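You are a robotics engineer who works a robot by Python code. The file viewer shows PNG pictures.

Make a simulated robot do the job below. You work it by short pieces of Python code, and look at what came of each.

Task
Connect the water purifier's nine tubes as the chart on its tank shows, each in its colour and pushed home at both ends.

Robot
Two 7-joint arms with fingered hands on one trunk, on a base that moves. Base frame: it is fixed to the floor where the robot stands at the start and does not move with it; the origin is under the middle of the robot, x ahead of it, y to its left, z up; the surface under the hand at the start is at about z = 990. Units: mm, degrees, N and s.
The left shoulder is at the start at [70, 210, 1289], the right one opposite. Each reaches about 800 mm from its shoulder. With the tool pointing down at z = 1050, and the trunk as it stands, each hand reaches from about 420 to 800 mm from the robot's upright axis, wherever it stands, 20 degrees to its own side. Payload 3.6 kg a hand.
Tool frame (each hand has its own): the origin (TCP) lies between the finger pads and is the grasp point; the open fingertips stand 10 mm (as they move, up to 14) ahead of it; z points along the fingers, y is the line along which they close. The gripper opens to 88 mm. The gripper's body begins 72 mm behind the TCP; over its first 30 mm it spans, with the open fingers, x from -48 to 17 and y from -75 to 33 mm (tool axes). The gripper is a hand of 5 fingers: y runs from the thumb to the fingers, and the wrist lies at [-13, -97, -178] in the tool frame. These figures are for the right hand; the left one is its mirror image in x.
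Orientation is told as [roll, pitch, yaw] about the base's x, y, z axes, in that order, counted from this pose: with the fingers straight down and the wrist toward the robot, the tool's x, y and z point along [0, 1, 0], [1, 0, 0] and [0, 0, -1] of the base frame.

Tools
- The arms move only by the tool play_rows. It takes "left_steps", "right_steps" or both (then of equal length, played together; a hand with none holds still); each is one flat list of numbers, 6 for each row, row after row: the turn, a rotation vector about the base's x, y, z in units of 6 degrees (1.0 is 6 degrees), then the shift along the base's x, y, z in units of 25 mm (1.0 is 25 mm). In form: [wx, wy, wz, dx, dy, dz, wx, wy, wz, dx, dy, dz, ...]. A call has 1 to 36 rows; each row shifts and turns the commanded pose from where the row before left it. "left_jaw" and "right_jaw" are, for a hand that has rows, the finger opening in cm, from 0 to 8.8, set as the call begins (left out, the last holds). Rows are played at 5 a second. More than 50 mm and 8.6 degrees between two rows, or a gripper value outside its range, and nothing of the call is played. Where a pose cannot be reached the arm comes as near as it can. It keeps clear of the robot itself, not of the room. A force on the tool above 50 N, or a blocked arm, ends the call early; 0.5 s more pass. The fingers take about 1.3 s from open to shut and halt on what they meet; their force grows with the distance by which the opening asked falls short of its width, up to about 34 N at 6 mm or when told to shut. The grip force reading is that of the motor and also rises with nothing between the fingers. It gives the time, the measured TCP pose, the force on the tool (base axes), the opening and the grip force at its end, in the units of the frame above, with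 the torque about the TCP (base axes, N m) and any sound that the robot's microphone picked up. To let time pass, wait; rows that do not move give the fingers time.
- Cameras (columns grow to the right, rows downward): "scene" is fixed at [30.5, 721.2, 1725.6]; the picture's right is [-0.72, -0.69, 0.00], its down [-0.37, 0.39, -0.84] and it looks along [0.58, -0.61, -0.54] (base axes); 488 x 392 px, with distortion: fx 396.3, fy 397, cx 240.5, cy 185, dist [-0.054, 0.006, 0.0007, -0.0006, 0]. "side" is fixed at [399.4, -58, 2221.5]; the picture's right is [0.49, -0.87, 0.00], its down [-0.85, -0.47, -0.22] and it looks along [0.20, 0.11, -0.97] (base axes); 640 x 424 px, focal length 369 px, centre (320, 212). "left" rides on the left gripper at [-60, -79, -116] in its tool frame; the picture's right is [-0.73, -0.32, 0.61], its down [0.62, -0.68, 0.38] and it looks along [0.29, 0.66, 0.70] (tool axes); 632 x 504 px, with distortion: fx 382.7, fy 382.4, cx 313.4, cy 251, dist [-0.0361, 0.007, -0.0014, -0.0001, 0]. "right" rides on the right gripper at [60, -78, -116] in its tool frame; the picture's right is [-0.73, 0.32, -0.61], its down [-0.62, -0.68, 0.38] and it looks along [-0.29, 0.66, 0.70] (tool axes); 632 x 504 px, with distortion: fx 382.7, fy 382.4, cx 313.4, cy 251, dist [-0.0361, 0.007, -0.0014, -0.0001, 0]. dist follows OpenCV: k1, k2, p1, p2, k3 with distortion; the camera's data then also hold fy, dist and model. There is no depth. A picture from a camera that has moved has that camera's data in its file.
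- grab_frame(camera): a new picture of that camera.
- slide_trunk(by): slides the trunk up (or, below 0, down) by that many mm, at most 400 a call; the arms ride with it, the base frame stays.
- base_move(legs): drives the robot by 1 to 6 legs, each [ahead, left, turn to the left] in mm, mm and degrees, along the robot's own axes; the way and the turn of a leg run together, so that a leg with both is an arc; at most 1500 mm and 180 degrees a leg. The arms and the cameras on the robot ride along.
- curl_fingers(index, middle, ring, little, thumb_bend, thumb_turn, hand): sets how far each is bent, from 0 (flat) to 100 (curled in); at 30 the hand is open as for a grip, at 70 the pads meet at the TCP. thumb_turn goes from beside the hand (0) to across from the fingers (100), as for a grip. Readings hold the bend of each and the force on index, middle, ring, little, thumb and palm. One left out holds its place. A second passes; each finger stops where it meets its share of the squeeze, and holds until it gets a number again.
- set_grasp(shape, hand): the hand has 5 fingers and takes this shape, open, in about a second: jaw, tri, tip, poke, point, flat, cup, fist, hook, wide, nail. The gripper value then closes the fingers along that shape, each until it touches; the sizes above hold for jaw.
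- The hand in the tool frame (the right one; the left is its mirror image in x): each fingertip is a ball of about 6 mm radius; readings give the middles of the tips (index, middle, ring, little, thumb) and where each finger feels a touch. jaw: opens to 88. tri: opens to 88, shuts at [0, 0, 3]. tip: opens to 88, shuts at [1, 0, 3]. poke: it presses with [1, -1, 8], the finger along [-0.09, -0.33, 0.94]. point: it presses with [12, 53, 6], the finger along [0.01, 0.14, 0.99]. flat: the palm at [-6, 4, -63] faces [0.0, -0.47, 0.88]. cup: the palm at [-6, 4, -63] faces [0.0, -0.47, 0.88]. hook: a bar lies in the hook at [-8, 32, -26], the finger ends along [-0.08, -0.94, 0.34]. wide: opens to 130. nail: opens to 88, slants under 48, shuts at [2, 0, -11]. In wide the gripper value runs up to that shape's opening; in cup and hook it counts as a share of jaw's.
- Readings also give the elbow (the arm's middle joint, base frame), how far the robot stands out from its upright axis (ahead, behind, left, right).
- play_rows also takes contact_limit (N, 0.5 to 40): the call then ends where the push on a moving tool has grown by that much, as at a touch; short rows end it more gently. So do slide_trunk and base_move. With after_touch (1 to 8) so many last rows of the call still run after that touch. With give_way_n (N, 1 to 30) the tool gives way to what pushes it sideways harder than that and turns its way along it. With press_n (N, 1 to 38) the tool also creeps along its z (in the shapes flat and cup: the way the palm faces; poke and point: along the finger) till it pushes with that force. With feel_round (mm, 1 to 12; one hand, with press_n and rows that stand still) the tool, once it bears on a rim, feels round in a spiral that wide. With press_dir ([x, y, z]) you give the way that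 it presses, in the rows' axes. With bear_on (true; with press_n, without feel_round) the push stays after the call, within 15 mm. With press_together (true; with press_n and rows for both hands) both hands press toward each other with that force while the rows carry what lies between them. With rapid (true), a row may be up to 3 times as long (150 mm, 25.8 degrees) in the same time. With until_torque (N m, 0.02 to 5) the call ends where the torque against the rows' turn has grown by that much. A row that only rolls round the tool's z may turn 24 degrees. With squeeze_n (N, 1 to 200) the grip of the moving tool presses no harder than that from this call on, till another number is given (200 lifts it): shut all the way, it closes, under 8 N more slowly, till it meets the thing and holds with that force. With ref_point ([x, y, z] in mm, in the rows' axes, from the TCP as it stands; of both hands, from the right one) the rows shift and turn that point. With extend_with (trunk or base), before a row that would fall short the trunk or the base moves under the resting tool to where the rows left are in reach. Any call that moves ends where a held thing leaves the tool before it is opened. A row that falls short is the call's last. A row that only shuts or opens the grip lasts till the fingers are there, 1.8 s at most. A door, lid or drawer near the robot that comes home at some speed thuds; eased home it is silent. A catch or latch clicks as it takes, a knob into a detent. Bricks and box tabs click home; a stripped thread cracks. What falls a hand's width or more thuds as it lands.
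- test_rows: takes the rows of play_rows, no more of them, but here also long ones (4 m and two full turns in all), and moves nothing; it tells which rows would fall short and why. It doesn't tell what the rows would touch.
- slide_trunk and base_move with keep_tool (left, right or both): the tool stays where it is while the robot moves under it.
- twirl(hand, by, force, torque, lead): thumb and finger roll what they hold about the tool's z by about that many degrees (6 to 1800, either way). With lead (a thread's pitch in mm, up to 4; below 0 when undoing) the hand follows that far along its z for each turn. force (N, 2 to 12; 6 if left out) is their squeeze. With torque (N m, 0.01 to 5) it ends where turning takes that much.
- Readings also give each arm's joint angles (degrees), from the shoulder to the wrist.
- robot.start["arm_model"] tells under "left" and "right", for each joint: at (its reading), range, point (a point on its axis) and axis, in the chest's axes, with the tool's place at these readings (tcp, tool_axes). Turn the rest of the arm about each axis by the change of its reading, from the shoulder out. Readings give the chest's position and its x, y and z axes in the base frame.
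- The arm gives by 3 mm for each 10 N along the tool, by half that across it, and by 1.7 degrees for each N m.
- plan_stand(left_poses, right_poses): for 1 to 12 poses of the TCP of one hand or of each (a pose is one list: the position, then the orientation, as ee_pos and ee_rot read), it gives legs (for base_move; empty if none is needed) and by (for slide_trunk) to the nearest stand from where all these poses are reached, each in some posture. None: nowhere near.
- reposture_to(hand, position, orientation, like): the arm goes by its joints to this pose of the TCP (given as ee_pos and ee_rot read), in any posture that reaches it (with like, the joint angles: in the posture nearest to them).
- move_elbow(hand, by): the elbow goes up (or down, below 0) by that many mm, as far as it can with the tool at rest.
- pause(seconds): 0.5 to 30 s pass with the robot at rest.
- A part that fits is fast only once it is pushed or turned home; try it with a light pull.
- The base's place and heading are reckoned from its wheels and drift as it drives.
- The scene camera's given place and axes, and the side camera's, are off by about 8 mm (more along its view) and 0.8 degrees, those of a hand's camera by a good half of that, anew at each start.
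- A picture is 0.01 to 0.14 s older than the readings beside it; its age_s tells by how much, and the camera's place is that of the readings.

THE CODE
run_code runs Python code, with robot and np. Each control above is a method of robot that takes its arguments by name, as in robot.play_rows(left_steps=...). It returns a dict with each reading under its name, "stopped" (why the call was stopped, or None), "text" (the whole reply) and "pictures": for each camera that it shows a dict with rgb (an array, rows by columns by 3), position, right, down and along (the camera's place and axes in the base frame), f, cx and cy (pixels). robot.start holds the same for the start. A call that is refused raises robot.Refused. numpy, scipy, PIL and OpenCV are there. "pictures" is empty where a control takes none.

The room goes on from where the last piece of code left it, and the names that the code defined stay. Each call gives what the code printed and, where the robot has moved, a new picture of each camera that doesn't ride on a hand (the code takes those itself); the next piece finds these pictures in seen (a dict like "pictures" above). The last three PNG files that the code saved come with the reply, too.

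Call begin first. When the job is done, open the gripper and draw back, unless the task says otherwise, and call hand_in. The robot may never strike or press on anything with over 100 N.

Request:
begin()

```text
The code runs in /workdir/runs/start0.
time: 0.0
left_ee_pos: [457.3, 224.1, 1463.6]
left_ee_rot: [0.0, 0.0, 0.1]
left_wrist_force: [1.6, -0.1, 0.6]
left_moment: [0.0, 0.01, 0.0]
left_opening: 87.7
left_grasp_force: 0.1
left_shape: jaw
left_bend: [30.0, 30.0, 30.0, 30.0, 30.0, 97.0]
left_finger forces: [0.0, 0.0, 0.0, 0.0, 0.0, 0.0]
left_fingertips: [[-5.5, 48.8, 2.4], [8.8, 49.6, 2.6], [23.6, 50.5, -1.0], [36.1, 48.0, -17.2], [0.5, -49.9, 1.0]]
left_joint angles: [-8.6, 141.5, 44.0, 92.5, 123.5, -76.3, 36.0]
left_elbow: [128.4, 388.6, 1536.4]
right_ee_pos: [446.8, -220.9, 1478.3]
right_ee_rot: [0.0, 0.0, 0.0]
right_wrist_force: [1.0, -0.4, 0.7]
right_moment: [0.01, -0.01, 0.02]
right_opening: 87.6
right_grasp_force: 0.0
right_shape: jaw
right_bend: [30.0, 30.0, 30.0, 30.0, 30.0, 97.0]
right_finger forces: [0.0, 0.0, 0.1, 0.0, 0.1, 0.0]
right_fingertips: [[4.3, 48.8, 2.4], [-8.1, 49.7, 3.0], [-22.5, 49.7, 0.4], [-35.7, 48.2, -16.0], [0.0, -49.5, 1.0]]
right_joint angles: [-7.7, 142.1, 45.4, 91.1, 124.6, -78.8, 35.7]
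right_elbow: [123.9, -382.7, 1538.5]
trunk travel left (down, up): [-825.0, 115.0]
robot x, y, heading: [0.7, 2.0, 0.0]
stands out: [521.0, 267.0, 465.0, 461.0]
chest position: [2.8, -0.3, 1288.8]
chest axes: [[1.0, 0.0, -0.0018], [0.0, 1.0, 0.0], [0.0018, 0.0, 1.0]]
at 0 s; pictures: scene, side
```

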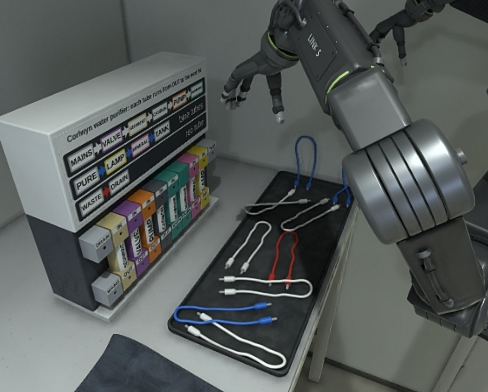

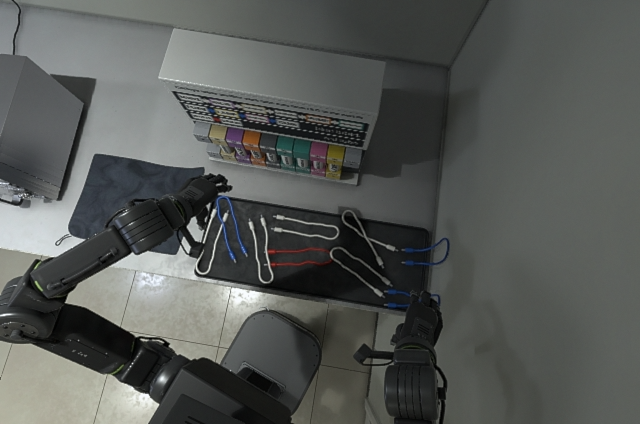

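```python
from PIL import Image
import cv2, json
print(robot.start.keys())
print(robot.start['arm_model'])
P=robot.start['pictures']
for k,v in P.items():
    print(k,{a:b for a,b in v.items() if a!='rgb'})
def save(rgb,name,s=1,box=None):
    im=Image.fromarray(np.asarray(rgb).astype(np.uint8))
    if box: im=im.crop(box)
    if s!=1: im=im.resize((int(im.width*s),int(im.height*s)),Image.LANCZOS)
    im.save(name)
save(P['scene']['rgb'],'a.png',3)
save(P['side']['rgb'],'b.png',4,(150,20,480,340))
l=robot.grab_frame(camera='left'); r=robot.grab_frame(camera='right')
print(l.keys(), l['text'])
save(np.hstack([l['pictures']['left']['rgb'],r['pictures']['right']['rgb']]),'c.png')
print({a:b for a,b in l['pictures']['left'].items() if a!='rgb'})
```

```text
dict_keys(['stopped', 'text', 'time', 'left_ee_pos', 'left_ee_rot', 'left_wrist_force', 'left_moment', 'left_opening', 'left_grasp_force', 'left_shape', 'left_bend', 'left_finger forces', 'left_fingertips', 'left_joint angles', 'left_elbow', 'right_ee_pos', 'right_ee_rot', 'right_wrist_force', 'right_moment', 'right_opening', 'right_grasp_force', 'right_shape', 'right_bend', 'right_finger forces', 'right_fingertips', 'right_joint angles', 'right_elbow', 'trunk travel left (down, up)', 'robot x, y, heading', 'stands out', 'chest position', 'chest axes', 'pictures', 'arm_model'])
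{'left': {'at': [-8.61, 141.48, 43.98, 92.53, 123.51, -76.31, 36.0], 'range': [[-66.0, 170.0], [-23.0, 147.0], [-147.0, 147.0], [2.0, 144.0], [-164.0, 164.0], [-81.0, 81.0], [-172.0, 172.0]], 'point': [[67.7, 142.3, 0.3], [67.7, 210.3, 0.3], [78.4, 267.6, 71.5], [125.8, 385.5, 247.0], [201.9, 349.8, 296.6], [354.4, 236.9, 353.4], [387.6, 236.9, 309.5]], 'axis': [[0.0, -1.0, 0.0], [0.989, 0.0, -0.148], [-0.1158, -0.6228, -0.7738], [0.6203, 0.563, -0.546], [-0.7698, 0.5702, -0.2866], [-0.4675, -0.8096, -0.3549], [-0.6043, -0.0003, 0.7967]], 'slides': [False, False, False, False, False, False, False], 'tcp': [451.9, 224.3, 175.9], 'tool_axes': [[-0.001, 1.0, -0.0004], [1.0, 0.001, 0.0032], [0.0032, -0.0004, -1.0]]}, 'right': {'at': [-7.7, 142.09, 45.39, 91.05, 124.58, -78.81, 35.75], 'range': [[-66.0, 170.0], [-23.0, 147.0], [-147.0, 147.0], [2.0, 144.0], [-164.0, 164.0], [-81.0, 81.0], [-172.0, 172.0]], 'point': [[67.7, -142.4, 0.3], [67.7, -210.3, 0.3], [77.3, -266.9, 72.2], [121.7, -382.4, 250.1], [195.2, -346.6, 303.4], [344.1, -233.2, 368.1], [377.3, -233.2, 324.2]], 'axis': [[0.0, -1.0, 0.0], [-0.9912, 0.0, 0.1322], [0.1043, -0.6144, 0.7821], [-0.6486, 0.5541, 0.5218], [0.7519, 0.5729, 0.3263], [0.4654, -0.8117, 0.3528], [0.604, 0.0, -0.797]], 'slides': [False, False, False, False, False, False, False], 'tcp': [441.4, -220.6, 190.5], 'tool_axes': [[0.0002, 1.0, 0.0001], [1.0, -0.0002, 0.0028], [0.0028, 0.0001, -1.0]]}}
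scene {'position': array([  30.5,  721.2, 1725.6]), 'right': array([-0.7216, -0.6923,  0.    ]), 'down': array([-0.3718,  0.3876, -0.8435]), 'along': array([ 0.584 , -0.6087, -0.5371]), 'f': 396.3, 'cx': 240.5, 'cy': 185.0, 'fy': 397.0, 'dist': array([-0.054 ,  0.006 ,  0.0007, -0.0006,  0.    ]), 'model': 'radial', 'age_s': 0.055}
right {'position': array([ 368.7, -161.5, 1594.9]), 'right': array([ 0.3237, -0.7265,  0.6061]), 'down': array([-0.6814, -0.6235, -0.3834]), 'along': array([ 0.6565, -0.2889, -0.6969]), 'f': 382.7, 'cx': 313.4, 'cy': 251.0, 'fy': 382.4, 'dist': array([-0.0361,  0.007 , -0.0014, -0.0001,  0.    ]), 'model': 'radial', 'age_s': 0.02}
left {'position': array([ 379.4,  164.8, 1577.6]), 'right': array([-0.3217, -0.7269, -0.6067]), 'down': array([-0.6814,  0.6227, -0.3846]), 'along': array([ 0.6573,  0.2897, -0.6957]), 'f': 382.7, 'cx': 313.4, 'cy': 251.0, 'fy': 382.4, 'dist': array([-0.0361,  0.007 , -0.0014, -0.0001,  0.    ]), 'model': 'radial', 'age_s': 0.021}
side {'position': array([ 399.4,  -58. , 2221.5]), 'right': array([ 0.4855, -0.8742,  0.    ]), 'down': array([-0.8519, -0.4731, -0.2245]), 'along': array([ 0.1963,  0.109 , -0.9745]), 'f': 369.0, 'cx': 320.0, 'cy': 212.0, 'age_s': 0.088}
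dict_keys(['stopped', 'text', 'taken', 'pictures']) taken
{'position': array([ 379.4,  164.8, 1577.6]), 'right': array([-0.3217, -0.7269, -0.6067]), 'down': array([-0.6814,  0.6227, -0.3846]), 'along': array([ 0.6573,  0.2897, -0.6957]), 'f': 382.7, 'cx': 313.4, 'cy': 251.0, 'fy': 382.4, 'dist': array([-0.0361,  0.007 , -0.0014, -0.0001,  0.    ]), 'model': 'radial', 'age_s': 0.021}
at 0 s; pictures: a.png, b.png, c.png
```

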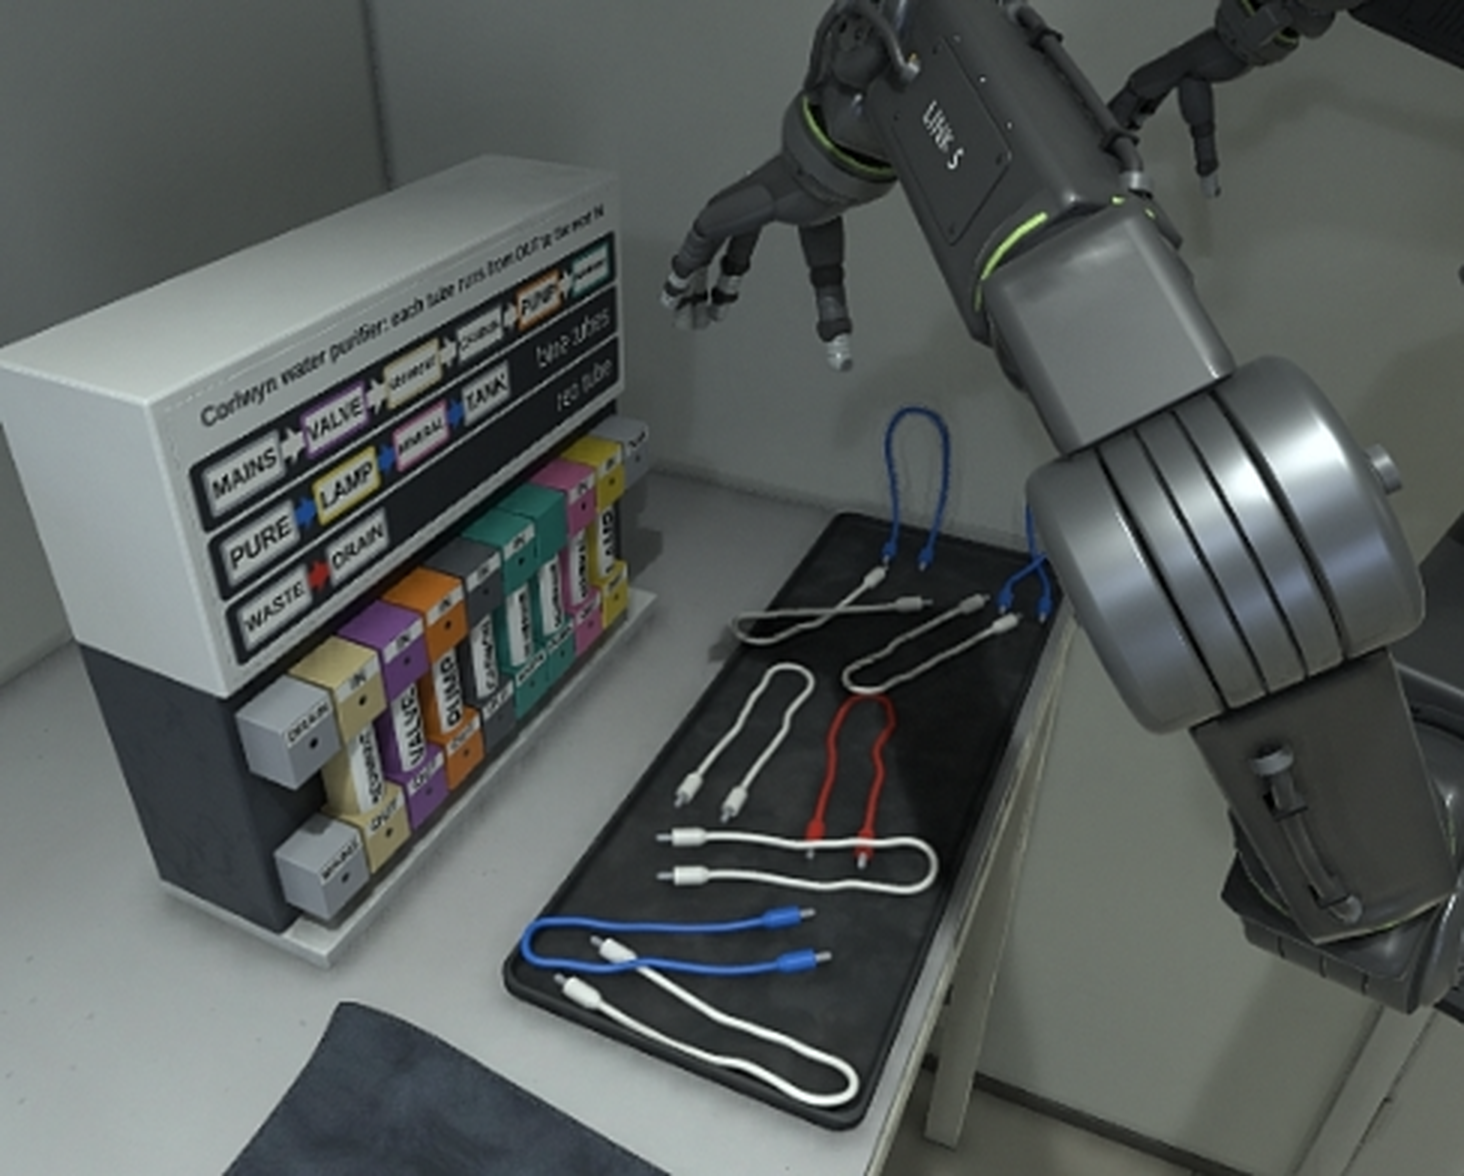

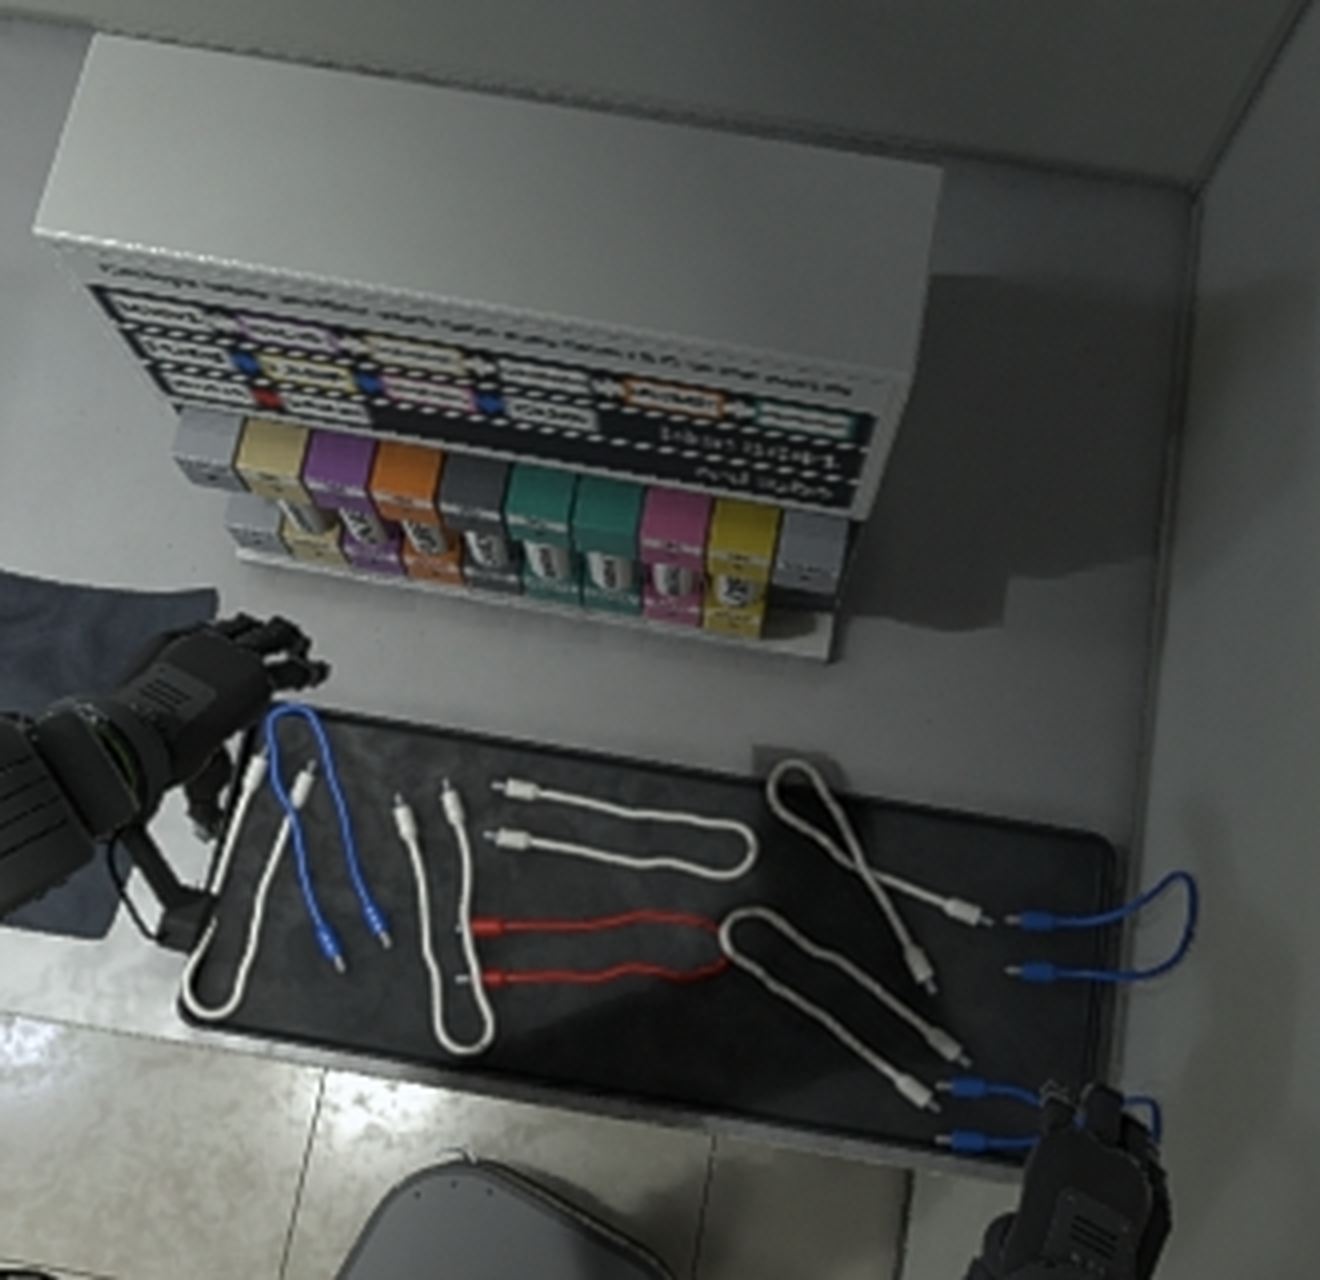

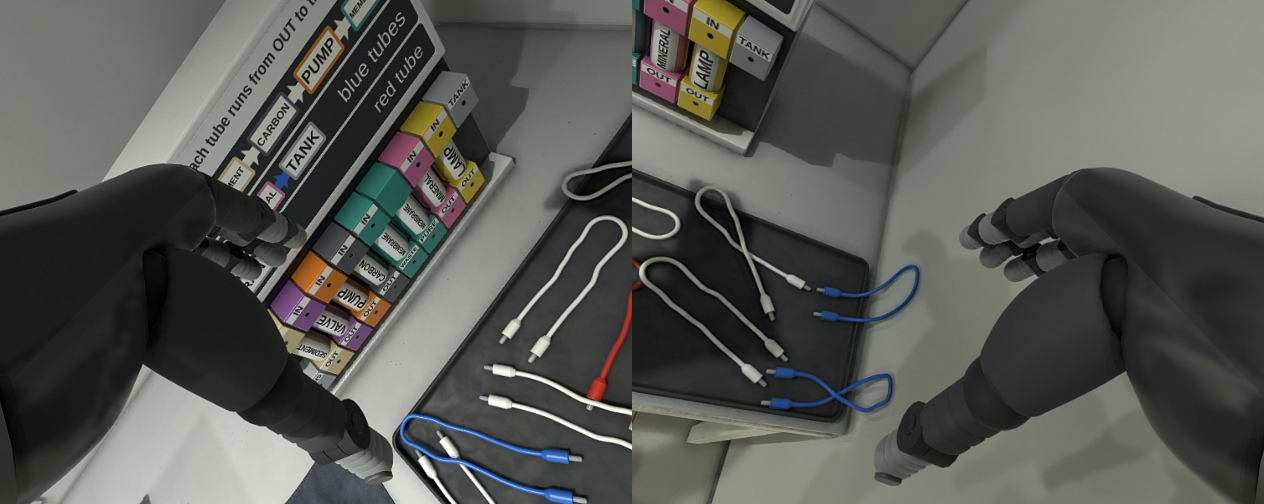

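```python
from scipy.spatial.transform import Rotation as Rot
np.set_printoptions(precision=2,suppress=True,linewidth=160)
def Kof(c):
    return np.array([[c['f'],0,c['cx']],[0,c.get('fy',c['f']),c['cy']],[0,0,1.]]), np.array(c.get('dist',np.zeros(5)),float)
def Rof(c):
    M=np.array([c['right'],c['down'],c['along']],float).T
    u,s,vt=np.linalg.svd(M); return u@vt
def ray(c,uv):
    K,d=Kof(c)
    p=cv2.undistortPoints(np.array([[uv]],float),K,d)[0,0]
    v=Rof(c)@np.array([p[0],p[1],1]); return np.array(c['position'],float), v/np.linalg.norm(v)
def proj(c,X):
    K,d=Kof(c); X=np.atleast_2d(np.array(X,float))
    Xc=(X-c['position'])@Rof(c)
    return cv2.projectPoints(Xc,np.zeros(3),np.zeros(3),K,d)[0][:,0]
def onz(c,uv,z):
    o,v=ray(c,uv); return o+v*(z-o[2])/v[2]
def tri(obs):
    A=np.zeros((3,3));b=np.zeros(3)
    for c,uv in obs:
        o,v=ray(c,uv); M=np.eye(3)-np.outer(v,v); A+=M; b+=M@o
    X=np.linalg.solve(A,b)
    return X,[np.round(proj(c,X)[0]-uv,1) for c,uv in obs]
sc,sd=P['scene'],P['side']; L0=l['pictures']['left']; R0=r['pictures']['right']
def A(x,y): return (x/3-.33,y/3-.33)
def B(x,y): return (150+x/4-.375,20+y/4-.375)
pts={'tankTLfront':(A(150,403),B(36,230)),'tankTRfront':(A(615,172),B(912,375)),'tankTRback':(A(485,155),B(940,170)),
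'baseR':(A(656,597),B(830,661)),'baseL':(A(328,952),B(238,560)),
'w3a':(A(688,790),B(520,790)),'w3b':(A(735,803),B(513,838)),'b1a':(A(785,917),B(375,920)),'b1b':(A(797,961),B(328,945)),
'w2a':(A(688,836),B(452,803)),'w2b':(A(688,876),B(404,820)),'b2a':(A(890,550),B(1040,919)),'b2b':(A(926,553),B(1040,971)),'b2top':(A(915,410),B(1195,900))}
for k,(a,b) in pts.items(): print(k,*tri([(sc,a),(sd,b)]))
for nm,uv in dict(corner=(1195,190),backL=(0,20),wallR=(1120,1100),frontL=(0,1012),frontR=(1030,1180)).items(): print(nm,onz(sd,B(*uv),990))
save(L0['rgb'],'a.png',2); save(R0['rgb'],'b.png',2)
```

```text
tankTLfront [ 654.89  515.84 1453.18] [array([1.1, 0.6]), array([-0.4, -0.8])]
tankTRfront [ 822.33   27.17 1452.85] [array([1.1, 0.5]), array([-0.2, -1.4])]
tankTRback [ 947.72   73.18 1454.43] [array([1.2, 0.7]), array([-0.3, -1.6])]
baseR [ 794.46   16.71 1011.16] [array([2.2, 0.7]), array([-0.2, -2.1])]
baseL [ 623.25  506.41 1022.4 ] [array([3.5, 1.1]), array([-0.6, -2.2])]
w3a [ 568.98  192.87 1004.28] [array([2.7, 0.8]), array([-0.2, -2.1])]
w3b [ 529.95  176.47 1004.13] [array([2.4, 0.7]), array([-0.1, -1.9])]
b1a [ 415.8   240.84 1006.69] [array([2.9, 0.8]), array([-0. , -2.1])]
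b1b [ 380.9   264.68 1006.38] [array([3.8, 1. ]), array([ 0. , -2.6])]
w2a [ 529.32  234.93 1008.9 ] [array([2. , 0.6]), array([-0.1, -1.5])]
w2b [ 498.58  263.74 1007.26] [array([2.6, 0.8]), array([-0.1, -1.9])]
b2a [ 682.03 -240.51 1003.34] [array([1.4, 0.3]), array([-0.1, -1.4])]
b2b [ 643.54 -257.99 1008.01] [array([1.7, 0.4]), array([-0.1, -1.8])]
b2top [ 716.73 -313.67 1142.61] [array([0.9, 0.2]), array([-0.1, -1.1])]
corner [1371.55  -71.05  990.  ]
backL [ 978.61 1019.54  990.  ]
wallR [ 579.38 -366.45  990.  ]
frontL [195.01 471.59 990.  ]
frontR [ 487.27 -329.97  990.  ]
at 0 s; pictures: a.png, b.png
```

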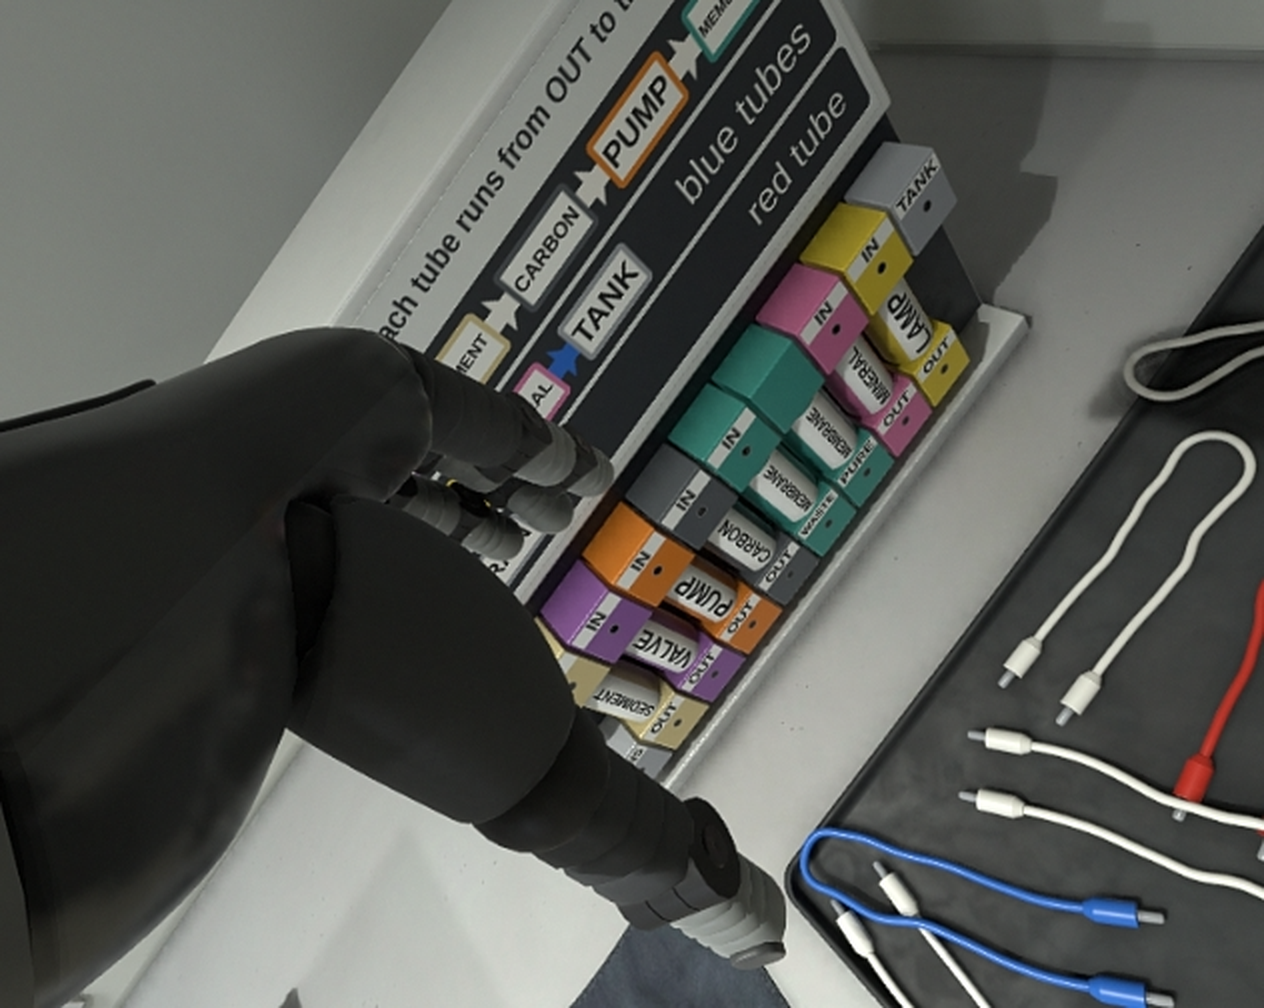

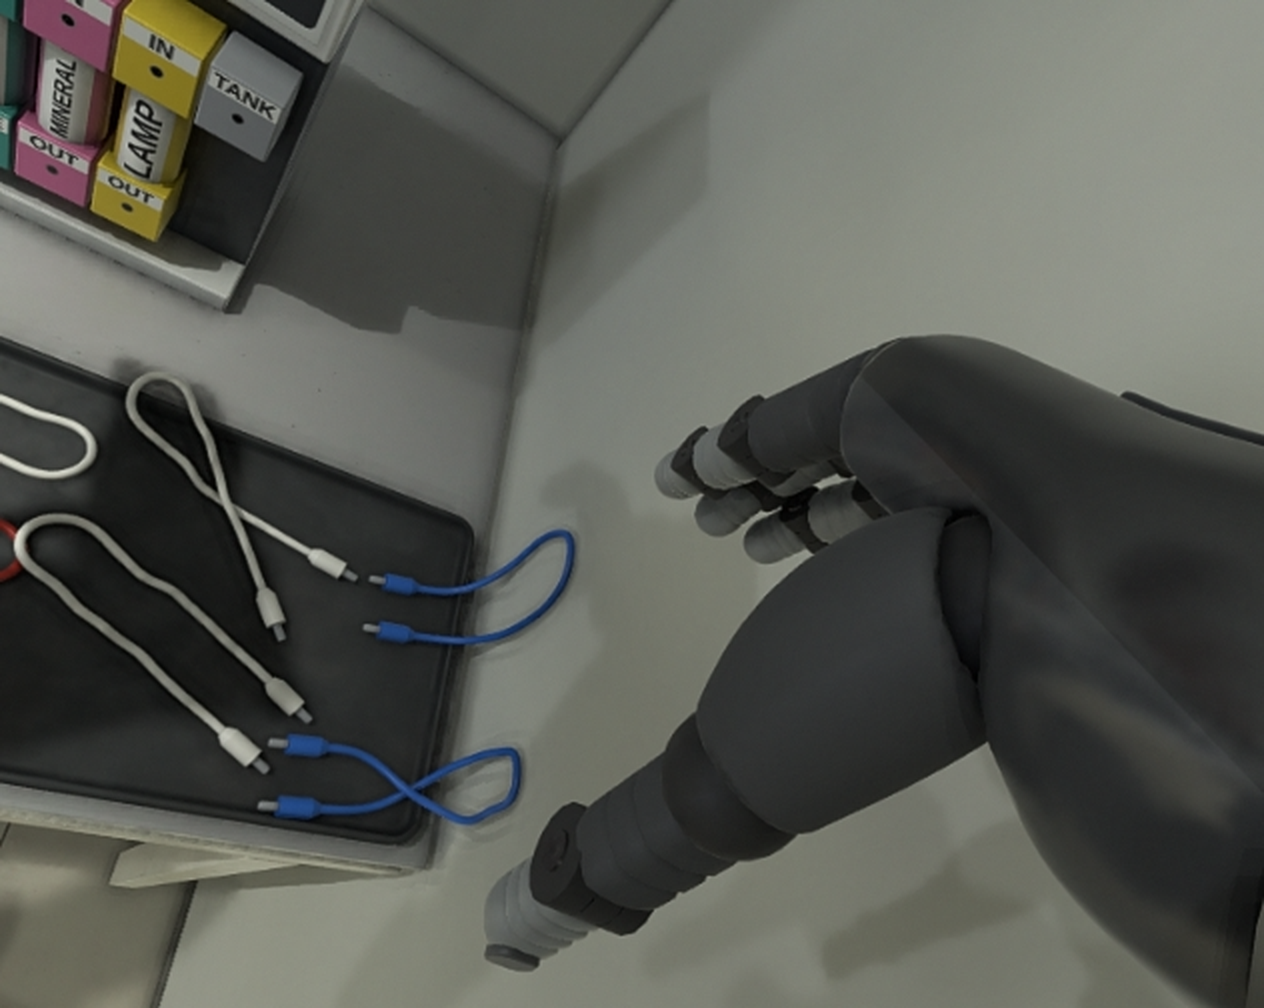

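```python
import time,datetime
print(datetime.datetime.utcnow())
def cam(n): return robot.grab_frame(camera=n)['pictures'][n]
ims=[];ims2=[]
for sh in ['tip','tri','nail']:
    o=robot.set_grasp(shape=sh,hand='left')
    print(sh,'open',o['left_bend'],o['left_fingertips'],o['left_opening'])
    for j in [3.0,1.4]:
        o=robot.play_rows(left_steps=[0]*6*6,left_jaw=j)
        print(sh,j,o['left_bend'],o['left_fingertips'],o['left_opening'])
    ims.append(cam('left')['rgb']); ims2.append(cam('scene')['rgb'][20:150,190:320])
print(o['text'])
save(np.hstack(ims),'a.png'); save(np.hstack(ims2),'b.png',4)
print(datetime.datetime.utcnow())
```

```text
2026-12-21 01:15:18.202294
tip open [30.0, 90.0, 92.0, 92.0, 33.0, 97.0] [[-0.6, 49.6, 2.3], [7.0, -2.4, -35.8], [21.3, -5.7, -41.6], [30.9, -6.1, -47.6], [0.5, -49.9, 1.0]] 87.5
tip 3.0 [56.0, 93.0, 95.0, 96.0, 57.0, 100.0] [[0.5, 20.6, 2.4], [7.0, -2.9, -39.6], [21.1, -6.3, -45.8], [30.9, -7.3, -51.8], [0.2, -21.7, 3.6]] 28.9
tip 1.4 [64.0, 93.0, 95.0, 96.0, 65.0, 100.0] [[-0.4, 11.6, 2.6], [7.0, -2.9, -39.6], [21.1, -6.3, -45.8], [31.7, -6.3, -52.3], [0.2, -12.7, 2.6]] 12.7
tri open [32.0, 34.0, 95.0, 96.0, 35.0, 99.0] [[-7.6, 48.1, 3.3], [6.9, 44.7, 4.4], [21.1, -6.3, -45.8], [31.7, -6.3, -52.3], [0.0, -49.4, 0.1]] 79.9
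tri 3.0 [57.0, 56.0, 95.0, 96.0, 57.0, 100.0] [[-6.2, 21.4, 3.2], [8.3, 20.7, 3.3], [21.1, -6.3, -45.8], [31.4, -6.9, -52.0], [0.0, -21.8, 3.1]] 29.5
tri 1.4 [63.0, 63.0, 95.0, 96.0, 64.0, 100.0] [[-6.7, 12.6, 3.8], [8.2, 13.4, 3.5], [21.1, -4.9, -46.9], [30.2, -6.9, -52.0], [-0.7, -13.4, 3.0]] 12.8
nail open [30.0, 92.0, 95.0, 96.0, 35.0, 98.0] [[-0.8, 50.5, 2.1], [7.2, -3.6, -37.2], [21.1, -4.9, -46.9], [30.2, -6.9, -52.0], [-0.1, -49.2, 1.6]] 83.0
nail 3.0 [66.0, 93.0, 95.0, 96.0, 49.0, 100.0] [[-1.2, 21.6, -11.5], [6.9, -2.6, -38.9], [21.1, -6.1, -45.9], [30.4, -5.7, -52.3], [-1.6, -20.7, -11.8]] 29.9
nail 1.4 [72.0, 93.0, 95.0, 96.0, 50.0, 100.0] [[-2.4, 12.7, -10.0], [6.9, -2.6, -38.9], [21.1, -6.1, -45.9], [31.8, -6.7, -52.4], [-2.6, -14.0, -11.0]] 13.5
time: 16.9
left_ee_pos: [456.0, 224.1, 1464.4]
left_ee_rot: [0.0, 0.1, 0.1]
left_wrist_force: [-0.5, -0.7, -0.4]
left_mean force: [0.12, -0.13, 0.02]
left_moment: [0.01, -0.03, -0.01]
left_opening: 13.5
left_grasp_force: 0.0
left_shape: nail
left_bend: [72.0, 93.0, 95.0, 96.0, 50.0, 100.0]
left_finger forces: [0.0, 0.0, 0.1, 0.0, 0.0, 0.0]
left_fingertips: [[-2.4, 12.7, -10.0], [6.9, -2.6, -38.9], [21.1, -6.1, -45.9], [31.8, -6.7, -52.4], [-2.6, -14.0, -11.0]]
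left_joint angles: [-8.5, 141.4, 44.0, 92.6, 123.6, -76.5, 36.0]
left_elbow: [127.9, 384.9, 1539.1]
right_ee_pos: [446.9, -220.8, 1478.2]
right_ee_rot: [0.0, 0.1, 0.0]
right_wrist_force: [0.3, -0.5, 0.0]
right_mean force: [0.03, -0.13, -0.03]
right_moment: [-0.01, -0.04, 0.03]
right_opening: 87.6
right_grasp_force: 0.1
right_shape: jaw
right_bend: [30.0, 30.0, 30.0, 30.0, 30.0, 97.0]
right_finger forces: [0.1, 0.0, 0.0, 0.0, 0.1, 0.0]
right_fingertips: [[4.3, 48.8, 2.4], [-8.1, 49.7, 3.0], [-22.5, 49.7, 0.4], [-35.7, 48.2, -16.0], [0.0, -49.5, 1.0]]
right_joint angles: [-7.8, 142.1, 45.4, 91.0, 124.6, -78.8, 35.7]
right_elbow: [125.3, -383.7, 1538.4]
left joints allow a turn about the tool's z of: [60.0, -10.0]
trunk travel left (down, up): [-825.0, 115.0]
robot x, y, heading: [0.7, 2.0, 0.0]
stands out: [511.0, 267.0, 465.0, 461.0]
chest position: [2.7, -0.3, 1288.8]
chest axes: [[1.0, 0.0, -0.0017], [0.0, 1.0, 0.0], [0.0017, 0.0, 1.0]]
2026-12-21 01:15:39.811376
at 17 s; pictures: scene, side, a.png, b.png
```

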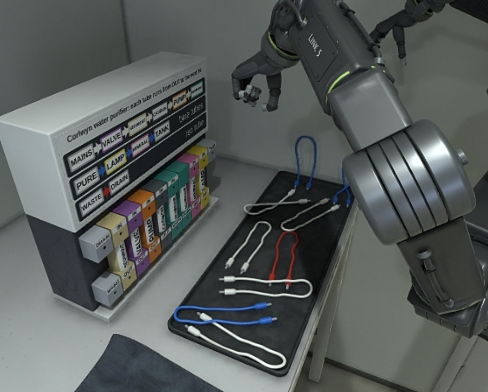

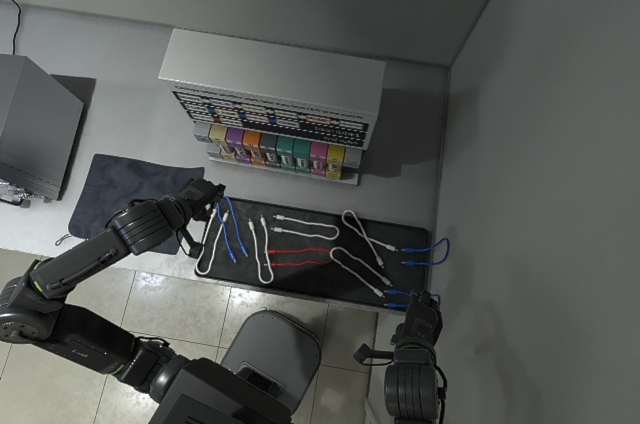

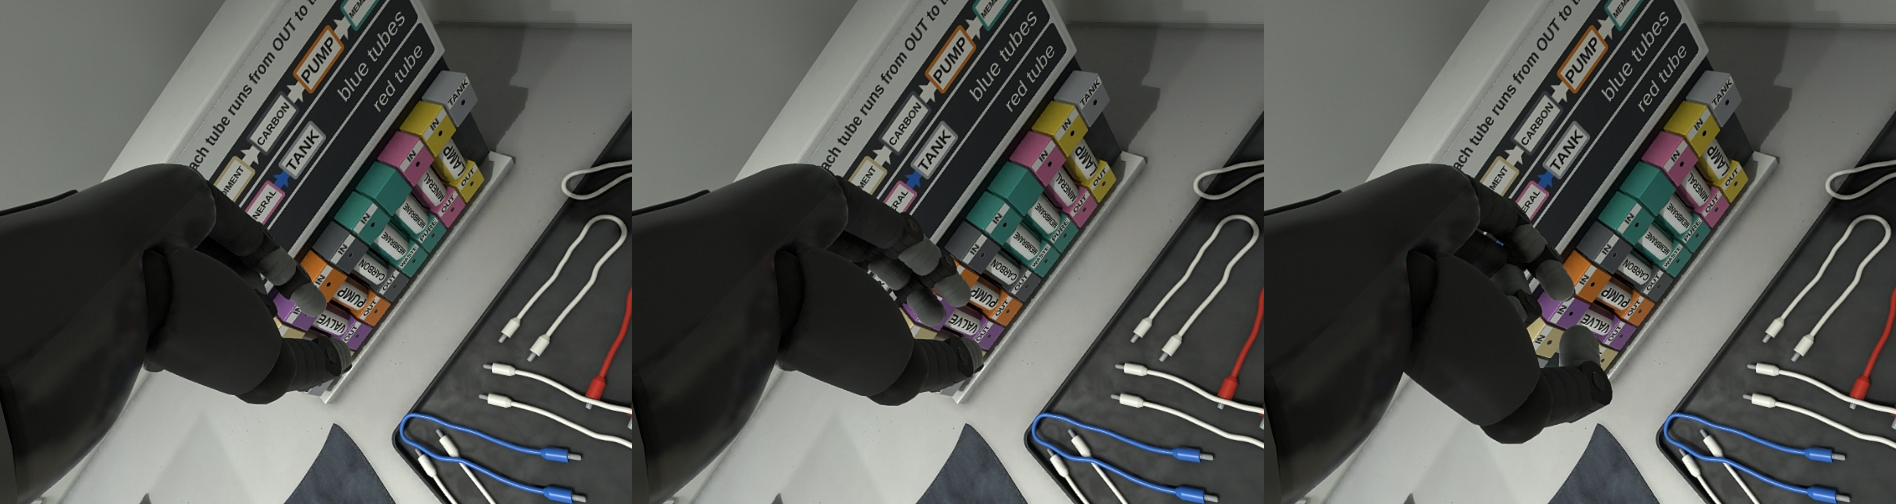

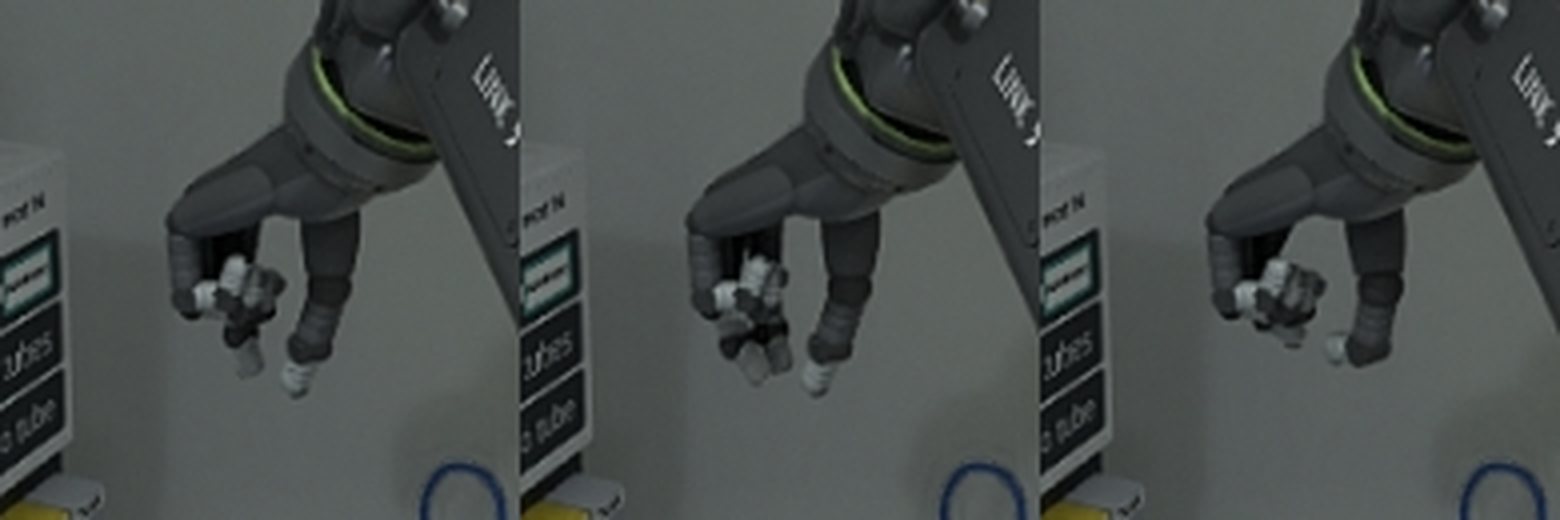

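```python
R00=np.array([[0,1,0],[1,0,0],[0,0,-1.]]).T
def rpy2R(r): return Rot.from_euler('xyz',r,degrees=True).as_matrix()@R00
def R2rpy(R): return Rot.from_matrix(R@R00.T).as_euler('xyz',degrees=True)
def rv(v): return Rot.from_rotvec(np.radians(np.array(v,float))).as_matrix()
def logR(R): return np.degrees(Rot.from_matrix(R).as_rotvec())
def unit(v): v=np.array(v,float); return v/np.linalg.norm(v)
AM=robot.start['arm_model']
def rod(a,t):
    K=np.array([[0,-a[2],a[1]],[a[2],0,-a[0]],[-a[1],a[0],0]]); return np.eye(3)+np.sin(t)*K+(1-np.cos(t))*K@K
MOD={}
for h in AM:
    m=AM[h]; T=np.array(m['tool_axes']).T; u,s,vt=np.linalg.svd(T)
    MOD[h]=dict(at=np.array(m['at']),rng=np.array(m['range']),pt=np.array(m['point']),ax=np.array([unit(a) for a in m['axis']]),tcp=np.array(m['tcp']),R=u@vt)
def fk(h,q):
    m=MOD[h]; R=np.eye(3); t=np.zeros(3); ps=[];axs=[]
    for i in range(7):
        ps.append(R@m['pt'][i]+t); axs.append(R@m['ax'][i])
        Ri=rod(m['ax'][i],np.radians(q[i]-m['at'][i]))
        t=t+R@(m['pt'][i]-Ri@m['pt'][i]); R=R@Ri
    return R@m['tcp']+t,R@m['R'],np.array(ps),np.array(axs)
def ik(h,p,R,q0,iters=60,center=0.1):
    m=MOD[h]; q=np.array(q0,float); lo=m['rng'][:,0]+2; hi=m['rng'][:,1]-2; mid=(lo+hi)/2; half=(hi-lo)/2
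    for it in range(iters):
        pp,RR,ps,axs=fk(h,q)
        e=np.r_[(p-pp)/300,np.radians(logR(R@RR.T))]
        J=np.vstack([np.cross(axs,pp-ps).T/300,axs.T])
        Ji=J.T@np.linalg.inv(J@J.T+1e-3*np.eye(6))
        x=(q-mid)/half
        g=-center*(x**5)*3 if it<iters-8 else np.zeros(7)
        dq=Ji@e+(np.eye(7)-np.linalg.pinv(J)@J)@g
        n=np.abs(dq).max()
        if n>.4: dq*=.4/n
        q=np.clip(q+np.degrees(dq),lo,hi)
    pp,RR,ps,axs=fk(h,q)
    err=np.linalg.norm(p-pp)+5*np.linalg.norm(logR(R@RR.T))
    marg=np.min(np.minimum(q-m['rng'][:,0],m['rng'][:,1]-q))
    return q,err,marg,ps
SEEDS=[[-8,141,44,92,123,-76,36],[30,60,-20,80,60,0,0],[30,30,0,80,0,0,0],[20,90,20,80,100,-30,30],[40,40,-30,70,-60,0,-90],[40,40,-30,70,60,0,90],[40,40,-30,70,-100,0,90],[40,40,-30,70,100,0,-90]]
def ikbest(h,p,R,seeds=SEEDS):
    res=[ik(h,p,R,s) for s in seeds]
    res.sort(key=lambda r:(r[1]>2, r[1] if r[1]>2 else -r[2]))
    return res[0]
def toolR(h,d,tilt,roll=0):
    # plug points along d (level); tilt leans the fingers toward d; roll>0 brings the wrist over the plug
    d=unit(d); zz=np.array([0,0,1.]); zz=unit(zz-d*(zz@d)); s=1 if h=='right' else -1
    t=np.radians(tilt); z=-zz*np.cos(t)+d*np.sin(t); x=s*(d*np.cos(t)+zz*np.sin(t)); y=np.cross(z,x)
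    return rv(d*roll*s)@np.array([x,y,z]).T
print(toolR('right',[1,0,0],45,40)@np.array([-13,-97,-178]))
t0=time.time()
for tilt,roll in [(45,0),(45,40),(60,0),(60,40),(45,80)]:
  for z in [-245,-105]:
    s=''
    for v in [-220,-100,0,100,230]:
        q,e,m,ps=ikbest('right',np.array([730,v,z]),toolR('right',[1,0,0],tilt,roll),SEEDS[:4])
        s+=f' | v{v} e{e:.0f} m{m:.0f} elbz{ps[3][2]:.0f}'
    print(tilt,roll,z,s)
print(time.time()-t0)
```

```text
[-135.06   -0.69  151.73]
45 0 -245  | v-220 e0 m11 elbz-182 | v-100 e0 m4 elbz-140 | v0 e117 m2 elbz-109 | v100 e255 m2 elbz-61 | v230 e347 m2 elbz-109
45 0 -105  | v-220 e0 m3 elbz-121 | v-100 e73 m2 elbz-96 | v0 e100 m2 elbz6 | v100 e207 m2 elbz-42 | v230 e407 m2 elbz16
45 40 -245  | v-220 e0 m5 elbz-154 | v-100 e0 m3 elbz-170 | v0 e0 m7 elbz-132 | v100 e46 m2 elbz-82 | v230 e301 m4 elbz-90
45 40 -105  | v-220 e91 m2 elbz101 | v-100 e120 m2 elbz-94 | v0 e82 m2 elbz-73 | v100 e138 m2 elbz17 | v230 e378 m2 elbz34
60 0 -245  | v-220 e0 m15 elbz-215 | v-100 e0 m7 elbz-179 | v0 e142 m2 elbz-68 | v100 e277 m2 elbz-130 | v230 e414 m2 elbz-92
60 0 -105  | v-220 e0 m9 elbz-170 | v-100 e0 m2 elbz-141 | v0 e75 m2 elbz-82 | v100 e181 m2 elbz-54 | v230 e322 m2 elbz-56
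60 40 -245  | v-220 e0 m14 elbz-210 | v-100 e0 m9 elbz-196 | v0 e0 m3 elbz-159 | v100 e180 m2 elbz-71 | v230 e347 m2 elbz-105
60 40 -105  | v-220 e11 m2 elbz-136 | v-100 e34 m2 elbz-136 | v0 e46 m2 elbz-110 | v100 e125 m2 elbz-19 | v230 e376 m2 elbz20
45 80 -245  | v-220 e0 m40 elbz-86 | v-100 e0 m45 elbz-82 | v0 e0 m39 elbz-76 | v100 e0 m21 elbz-72 | v230 e138 m2 elbz-114
45 80 -105  | v-220 e0 m30 elbz-10 | v-100 e0 m34 elbz-4 | v0 e0 m36 elbz4 | v100 e0 m25 elbz8 | v230 e128 m2 elbz-39
17.47478699684143
at 17 s; pictures: none, as the robot has not moved
```

```python
S={}
def upd(o):
    S.update({k:v for k,v in o.items() if k!='pictures'}); 
    if o.get('stopped'): print('STOPPED:',o['stopped'])
    for k in o:
        if 'sound' in k or 'heard' in k: print('SOUND',k,o[k])
    return o
def pose(h): return np.array(S[h+'_ee_pos'],float), rpy2R(S[h+'_ee_rot'])
o=upd(robot.set_grasp(shape='tip',hand='left'))
o=upd(robot.set_grasp(shape='tip',hand='right'))
o=upd(robot.base_move(legs=[[0,0,20]],contact_limit=15))
print(o['text'])
```

```text
time: 22.0
left_ee_pos: [350.3, 367.0, 1463.1]
left_ee_rot: [0.0, 0.1, 19.9]
left_wrist_force: [-0.2, -0.1, 0.5]
left_moment: [0.02, 0.03, 0.01]
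left_opening: 84.0
left_grasp_force: 0.0
left_shape: tip
left_bend: [32.0, 93.0, 95.0, 96.0, 30.0, 97.0]
left_finger forces: [0.1, 0.0, 0.1, 0.1, 0.1, 0.1]
left_fingertips: [[0.0, 45.8, 2.8], [6.9, -2.6, -38.9], [21.1, -6.1, -45.9], [31.8, -6.7, -52.4], [-0.2, -51.8, 1.2]]
left_joint angles: [-8.5, 141.4, 44.0, 92.6, 123.6, -76.5, 36.0]
left_elbow: [-11.4, 403.4, 1534.8]
right_ee_pos: [496.3, -54.1, 1477.6]
right_ee_rot: [0.0, 0.1, 20.0]
right_wrist_force: [0.4, -0.1, 0.0]
right_moment: [0.03, 0.0, -0.03]
right_opening: 88.0
right_grasp_force: 0.0
right_shape: tip
right_bend: [31.0, 93.0, 95.0, 96.0, 30.0, 97.0]
right_finger forces: [0.1, 0.1, 0.0, 0.1, 0.1, 0.1]
right_fingertips: [[-0.1, 49.1, 2.5], [-8.5, -2.6, -38.7], [-21.3, -6.1, -45.9], [-29.5, -6.7, -52.4], [0.0, -49.5, 1.0]]
right_joint angles: [-7.8, 142.2, 45.4, 91.0, 124.6, -78.8, 35.7]
right_elbow: [247.7, -315.8, 1539.2]
trunk travel left (down, up): [-825.0, 115.0]
robot x, y, heading: [-0.2, -0.2, 19.9]
stands out: [510.0, 267.0, 465.0, 461.0]
chest position: [2.4, 1.9, 1288.7]
chest axes: [[0.9399, 0.3414, -0.0017], [-0.3414, 0.9399, -0.0002], [0.0016, 0.0008, 1.0]]
at 22 s; pictures: scene, side
```

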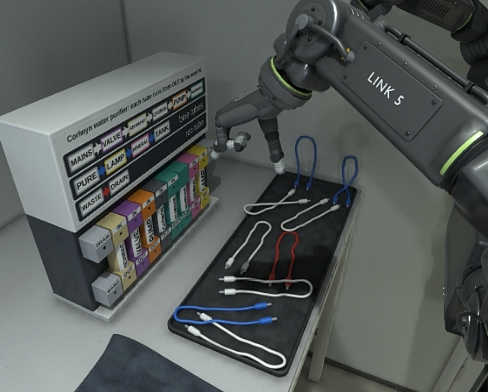

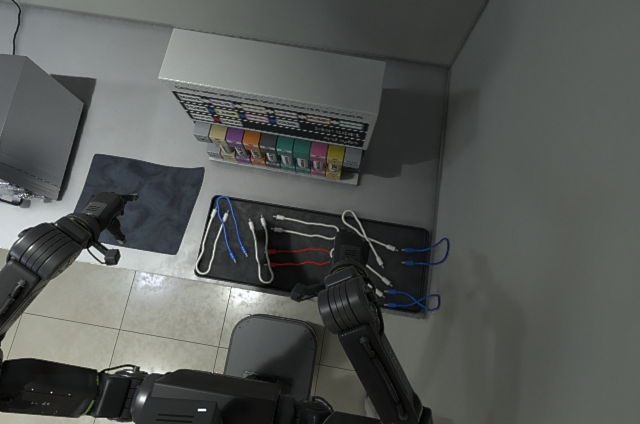

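```python
RW=rv([0,0,20])  # work -> base
def toW(c):
    c=dict(c)
    for k in ['position','right','down','along']: c[k]=RW.T@np.array(c[k],float)
    return c
def pose(h): return RW.T@np.array(S[h+'_ee_pos'],float), RW.T@rpy2R(S[h+'_ee_rot'])
def chest():
    C=np.array(S['chest axes']).T; u,s,vt=np.linalg.svd(C); return RW.T@np.array(S['chest position'],float), RW.T@(u@vt)
def cam(n):
    c=toW(robot.grab_frame(camera=n)['pictures'][n]); c['name']=n
    if n in('left','right'): c['tcp'],c['Rt']=pose(n)
    return c
def rodb(a,t):
    K=np.array([[0,-a[2],a[1]],[a[2],0,-a[0]],[-a[1],a[0],0]]); return np.eye(3)+np.sin(t)[:,None,None]*K+(1-np.cos(t))[:,None,None]*(K@K)
def fkb(h,Q):
    m=MOD[h]; n=len(Q); R=np.tile(np.eye(3),(n,1,1)); t=np.zeros((n,3)); ps=np.zeros((n,7,3)); axs=np.zeros((n,7,3))
    for i in range(7):
        ps[:,i]=R@m['pt'][i]+t; axs[:,i]=R@m['ax'][i]
        R=R@rodb(m['ax'][i],np.radians(Q[:,i]-m['at'][i])); t=ps[:,i]-R@m['pt'][i]
    return R@m['tcp']+t,R@m['R'],ps,axs
def ikb(h,Pt,Rt,Q0,iters=50,center=0.15):
    m=MOD[h]; Q=np.array(Q0,float); lo=m['rng'][:,0]+1; hi=m['rng'][:,1]-1
    for it in range(iters+1):
        pp,RR,ps,axs=fkb(h,Q)
        e=np.c_[(Pt-pp)/300,Rot.from_matrix(Rt@RR.transpose(0,2,1)).as_rotvec()]
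        if it==iters: break
        J=np.concatenate([np.cross(axs,pp[:,None]-ps).transpose(0,2,1)/300,axs.transpose(0,2,1)],1)
        g=center*(np.exp(-(Q-lo)/15)-np.exp(-(hi-Q)/15))*(it<iters-8)
        for rep in range(2):
            Ji=J.transpose(0,2,1)@np.linalg.inv(J@J.transpose(0,2,1)+1e-3*np.eye(6))
            dq=(Ji@(e-(J@g[:,:,None])[:,:,0])[:,:,None])[:,:,0]+g
            blk=((Q<=lo+1e-6)&(dq<0))|((Q>=hi-1e-6)&(dq>0))
            if not blk.any(): break
            J=J*(~blk)[:,None,:]
        n=np.abs(dq).max(1,keepdims=True); dq*=np.minimum(1,.4/(n+1e-9))
        Q=np.clip(Q+np.degrees(dq),lo,hi)
    err=np.linalg.norm(e[:,:3],axis=1)*300+5*np.degrees(np.linalg.norm(e[:,3:],axis=1))
    marg=np.minimum(Q-m['rng'][:,0],m['rng'][:,1]-Q).min(1)
    return Q,err,marg,ps
def reach(h,poses,ch=None,seeds=SEEDS):
    cp,cR=ch if ch is not None else chest()
    Pt=np.repeat([cR.T@(np.array(p,float)-cp) for p,R in poses],len(seeds),0); Rt=np.repeat([cR.T@R for p,R in poses],len(seeds),0)
    Q,err,marg,ps=ikb(h,Pt,Rt,np.tile(seeds,(len(poses),1)))
    sc_=np.where(err<2,marg,-err).reshape(len(poses),-1); b=sc_.argmax(1); idx=np.arange(len(poses))*len(seeds)+b
    return sc_.max(1),Q[idx],ps[idx]@cR.T+cp
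sd=toW(P['side']); sc=toW(P['scene']); L0=toW(L0); R0=toW(R0)
for nm,a,b in [('T9',(928,206),(238,118)),('T8',(882,268),(156,72)),('B8',(944,369),(127,207)),('B7',(906,421),(53,169))]:
    print(nm,*tri([(L0,(a[0]/2-.25,a[1]/2-.25)),(R0,(b[0]/2-.25,b[1]/2-.25))]))
t0=time.time()
vs=[-320,-220,-100,0,100,230]
for cz in [1289,1390]:
 for tilt,roll in [(45,0),(45,30),(45,60),(45,90),(45,120)]:
  out=[]
  for z in [1045,1185]:
    s_,Q,ps=reach('right',[([730,v,z],toolR('right',[1,0,0],tilt,roll)) for v in vs],ch=(np.array([3,0,cz]),np.eye(3)))
    out.append(np.round(s_))
  print(cz,tilt,roll,*out)
print(time.time()-t0)
```

```text
T9 [ 753.32 -229.55 1182.06] [array([-2.1, -2.6]), array([-2.2,  2.5])]
T8 [ 754.69 -178.59 1181.39] [array([-1.8, -2.1]), array([-1.9,  2.2])]
B8 [ 756.25 -178.73 1047.31] [array([-1.8, -2.1]), array([-2. ,  2.1])]
B7 [ 757.28 -128.08 1047.66] [array([-1.9, -2.3]), array([-2.4,  2.3])]
1289 45 0 [  17.   11.    4.  -46. -105. -218.] [   9.    4.  -37.  -13.  -95. -219.]
1289 45 30 [  15.    8.    5.    6.  -60. -147.] [  12.    1.  -40.  -46.  -54. -159.]
1289 45 60 [  32.   29.   15.   13.   11. -199.] [  32.   28.    7.  -29.   14. -173.]
1289 45 90 [ 31.  41.  47.  41.  24. -57.] [ 30.  31.  39.  45.  29. -29.]
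1289 45 120 [-30.  29.  46.  40.  23. -54.] [17. 39. 54. 48. 33. -5.]
1390 45 0 [  23.   16.   -9.  -68. -133. -249.] [  14.    8.    2.  -18. -103. -233.]
1390 45 30 [  23.   18.   15.  -10. -144. -332.] [  11.    8.    4.    4.  -31. -147.]
1390 45 60 [  34.   28.   26.   18.  -35. -162.] [  33.   30.   12.   10.   13. -178.]
1390 45 90 [-30.  26.  39.  30. -25. -83.] [ 32.  37.  46.  43.  27. -57.]
1390 45 120 [-74. -41. -24. -33. -60. -98.] [-15.  33.  52.  43.  28. -42.]
3.0042948722839355
at 22 s; pictures: none, as the robot has not moved
```

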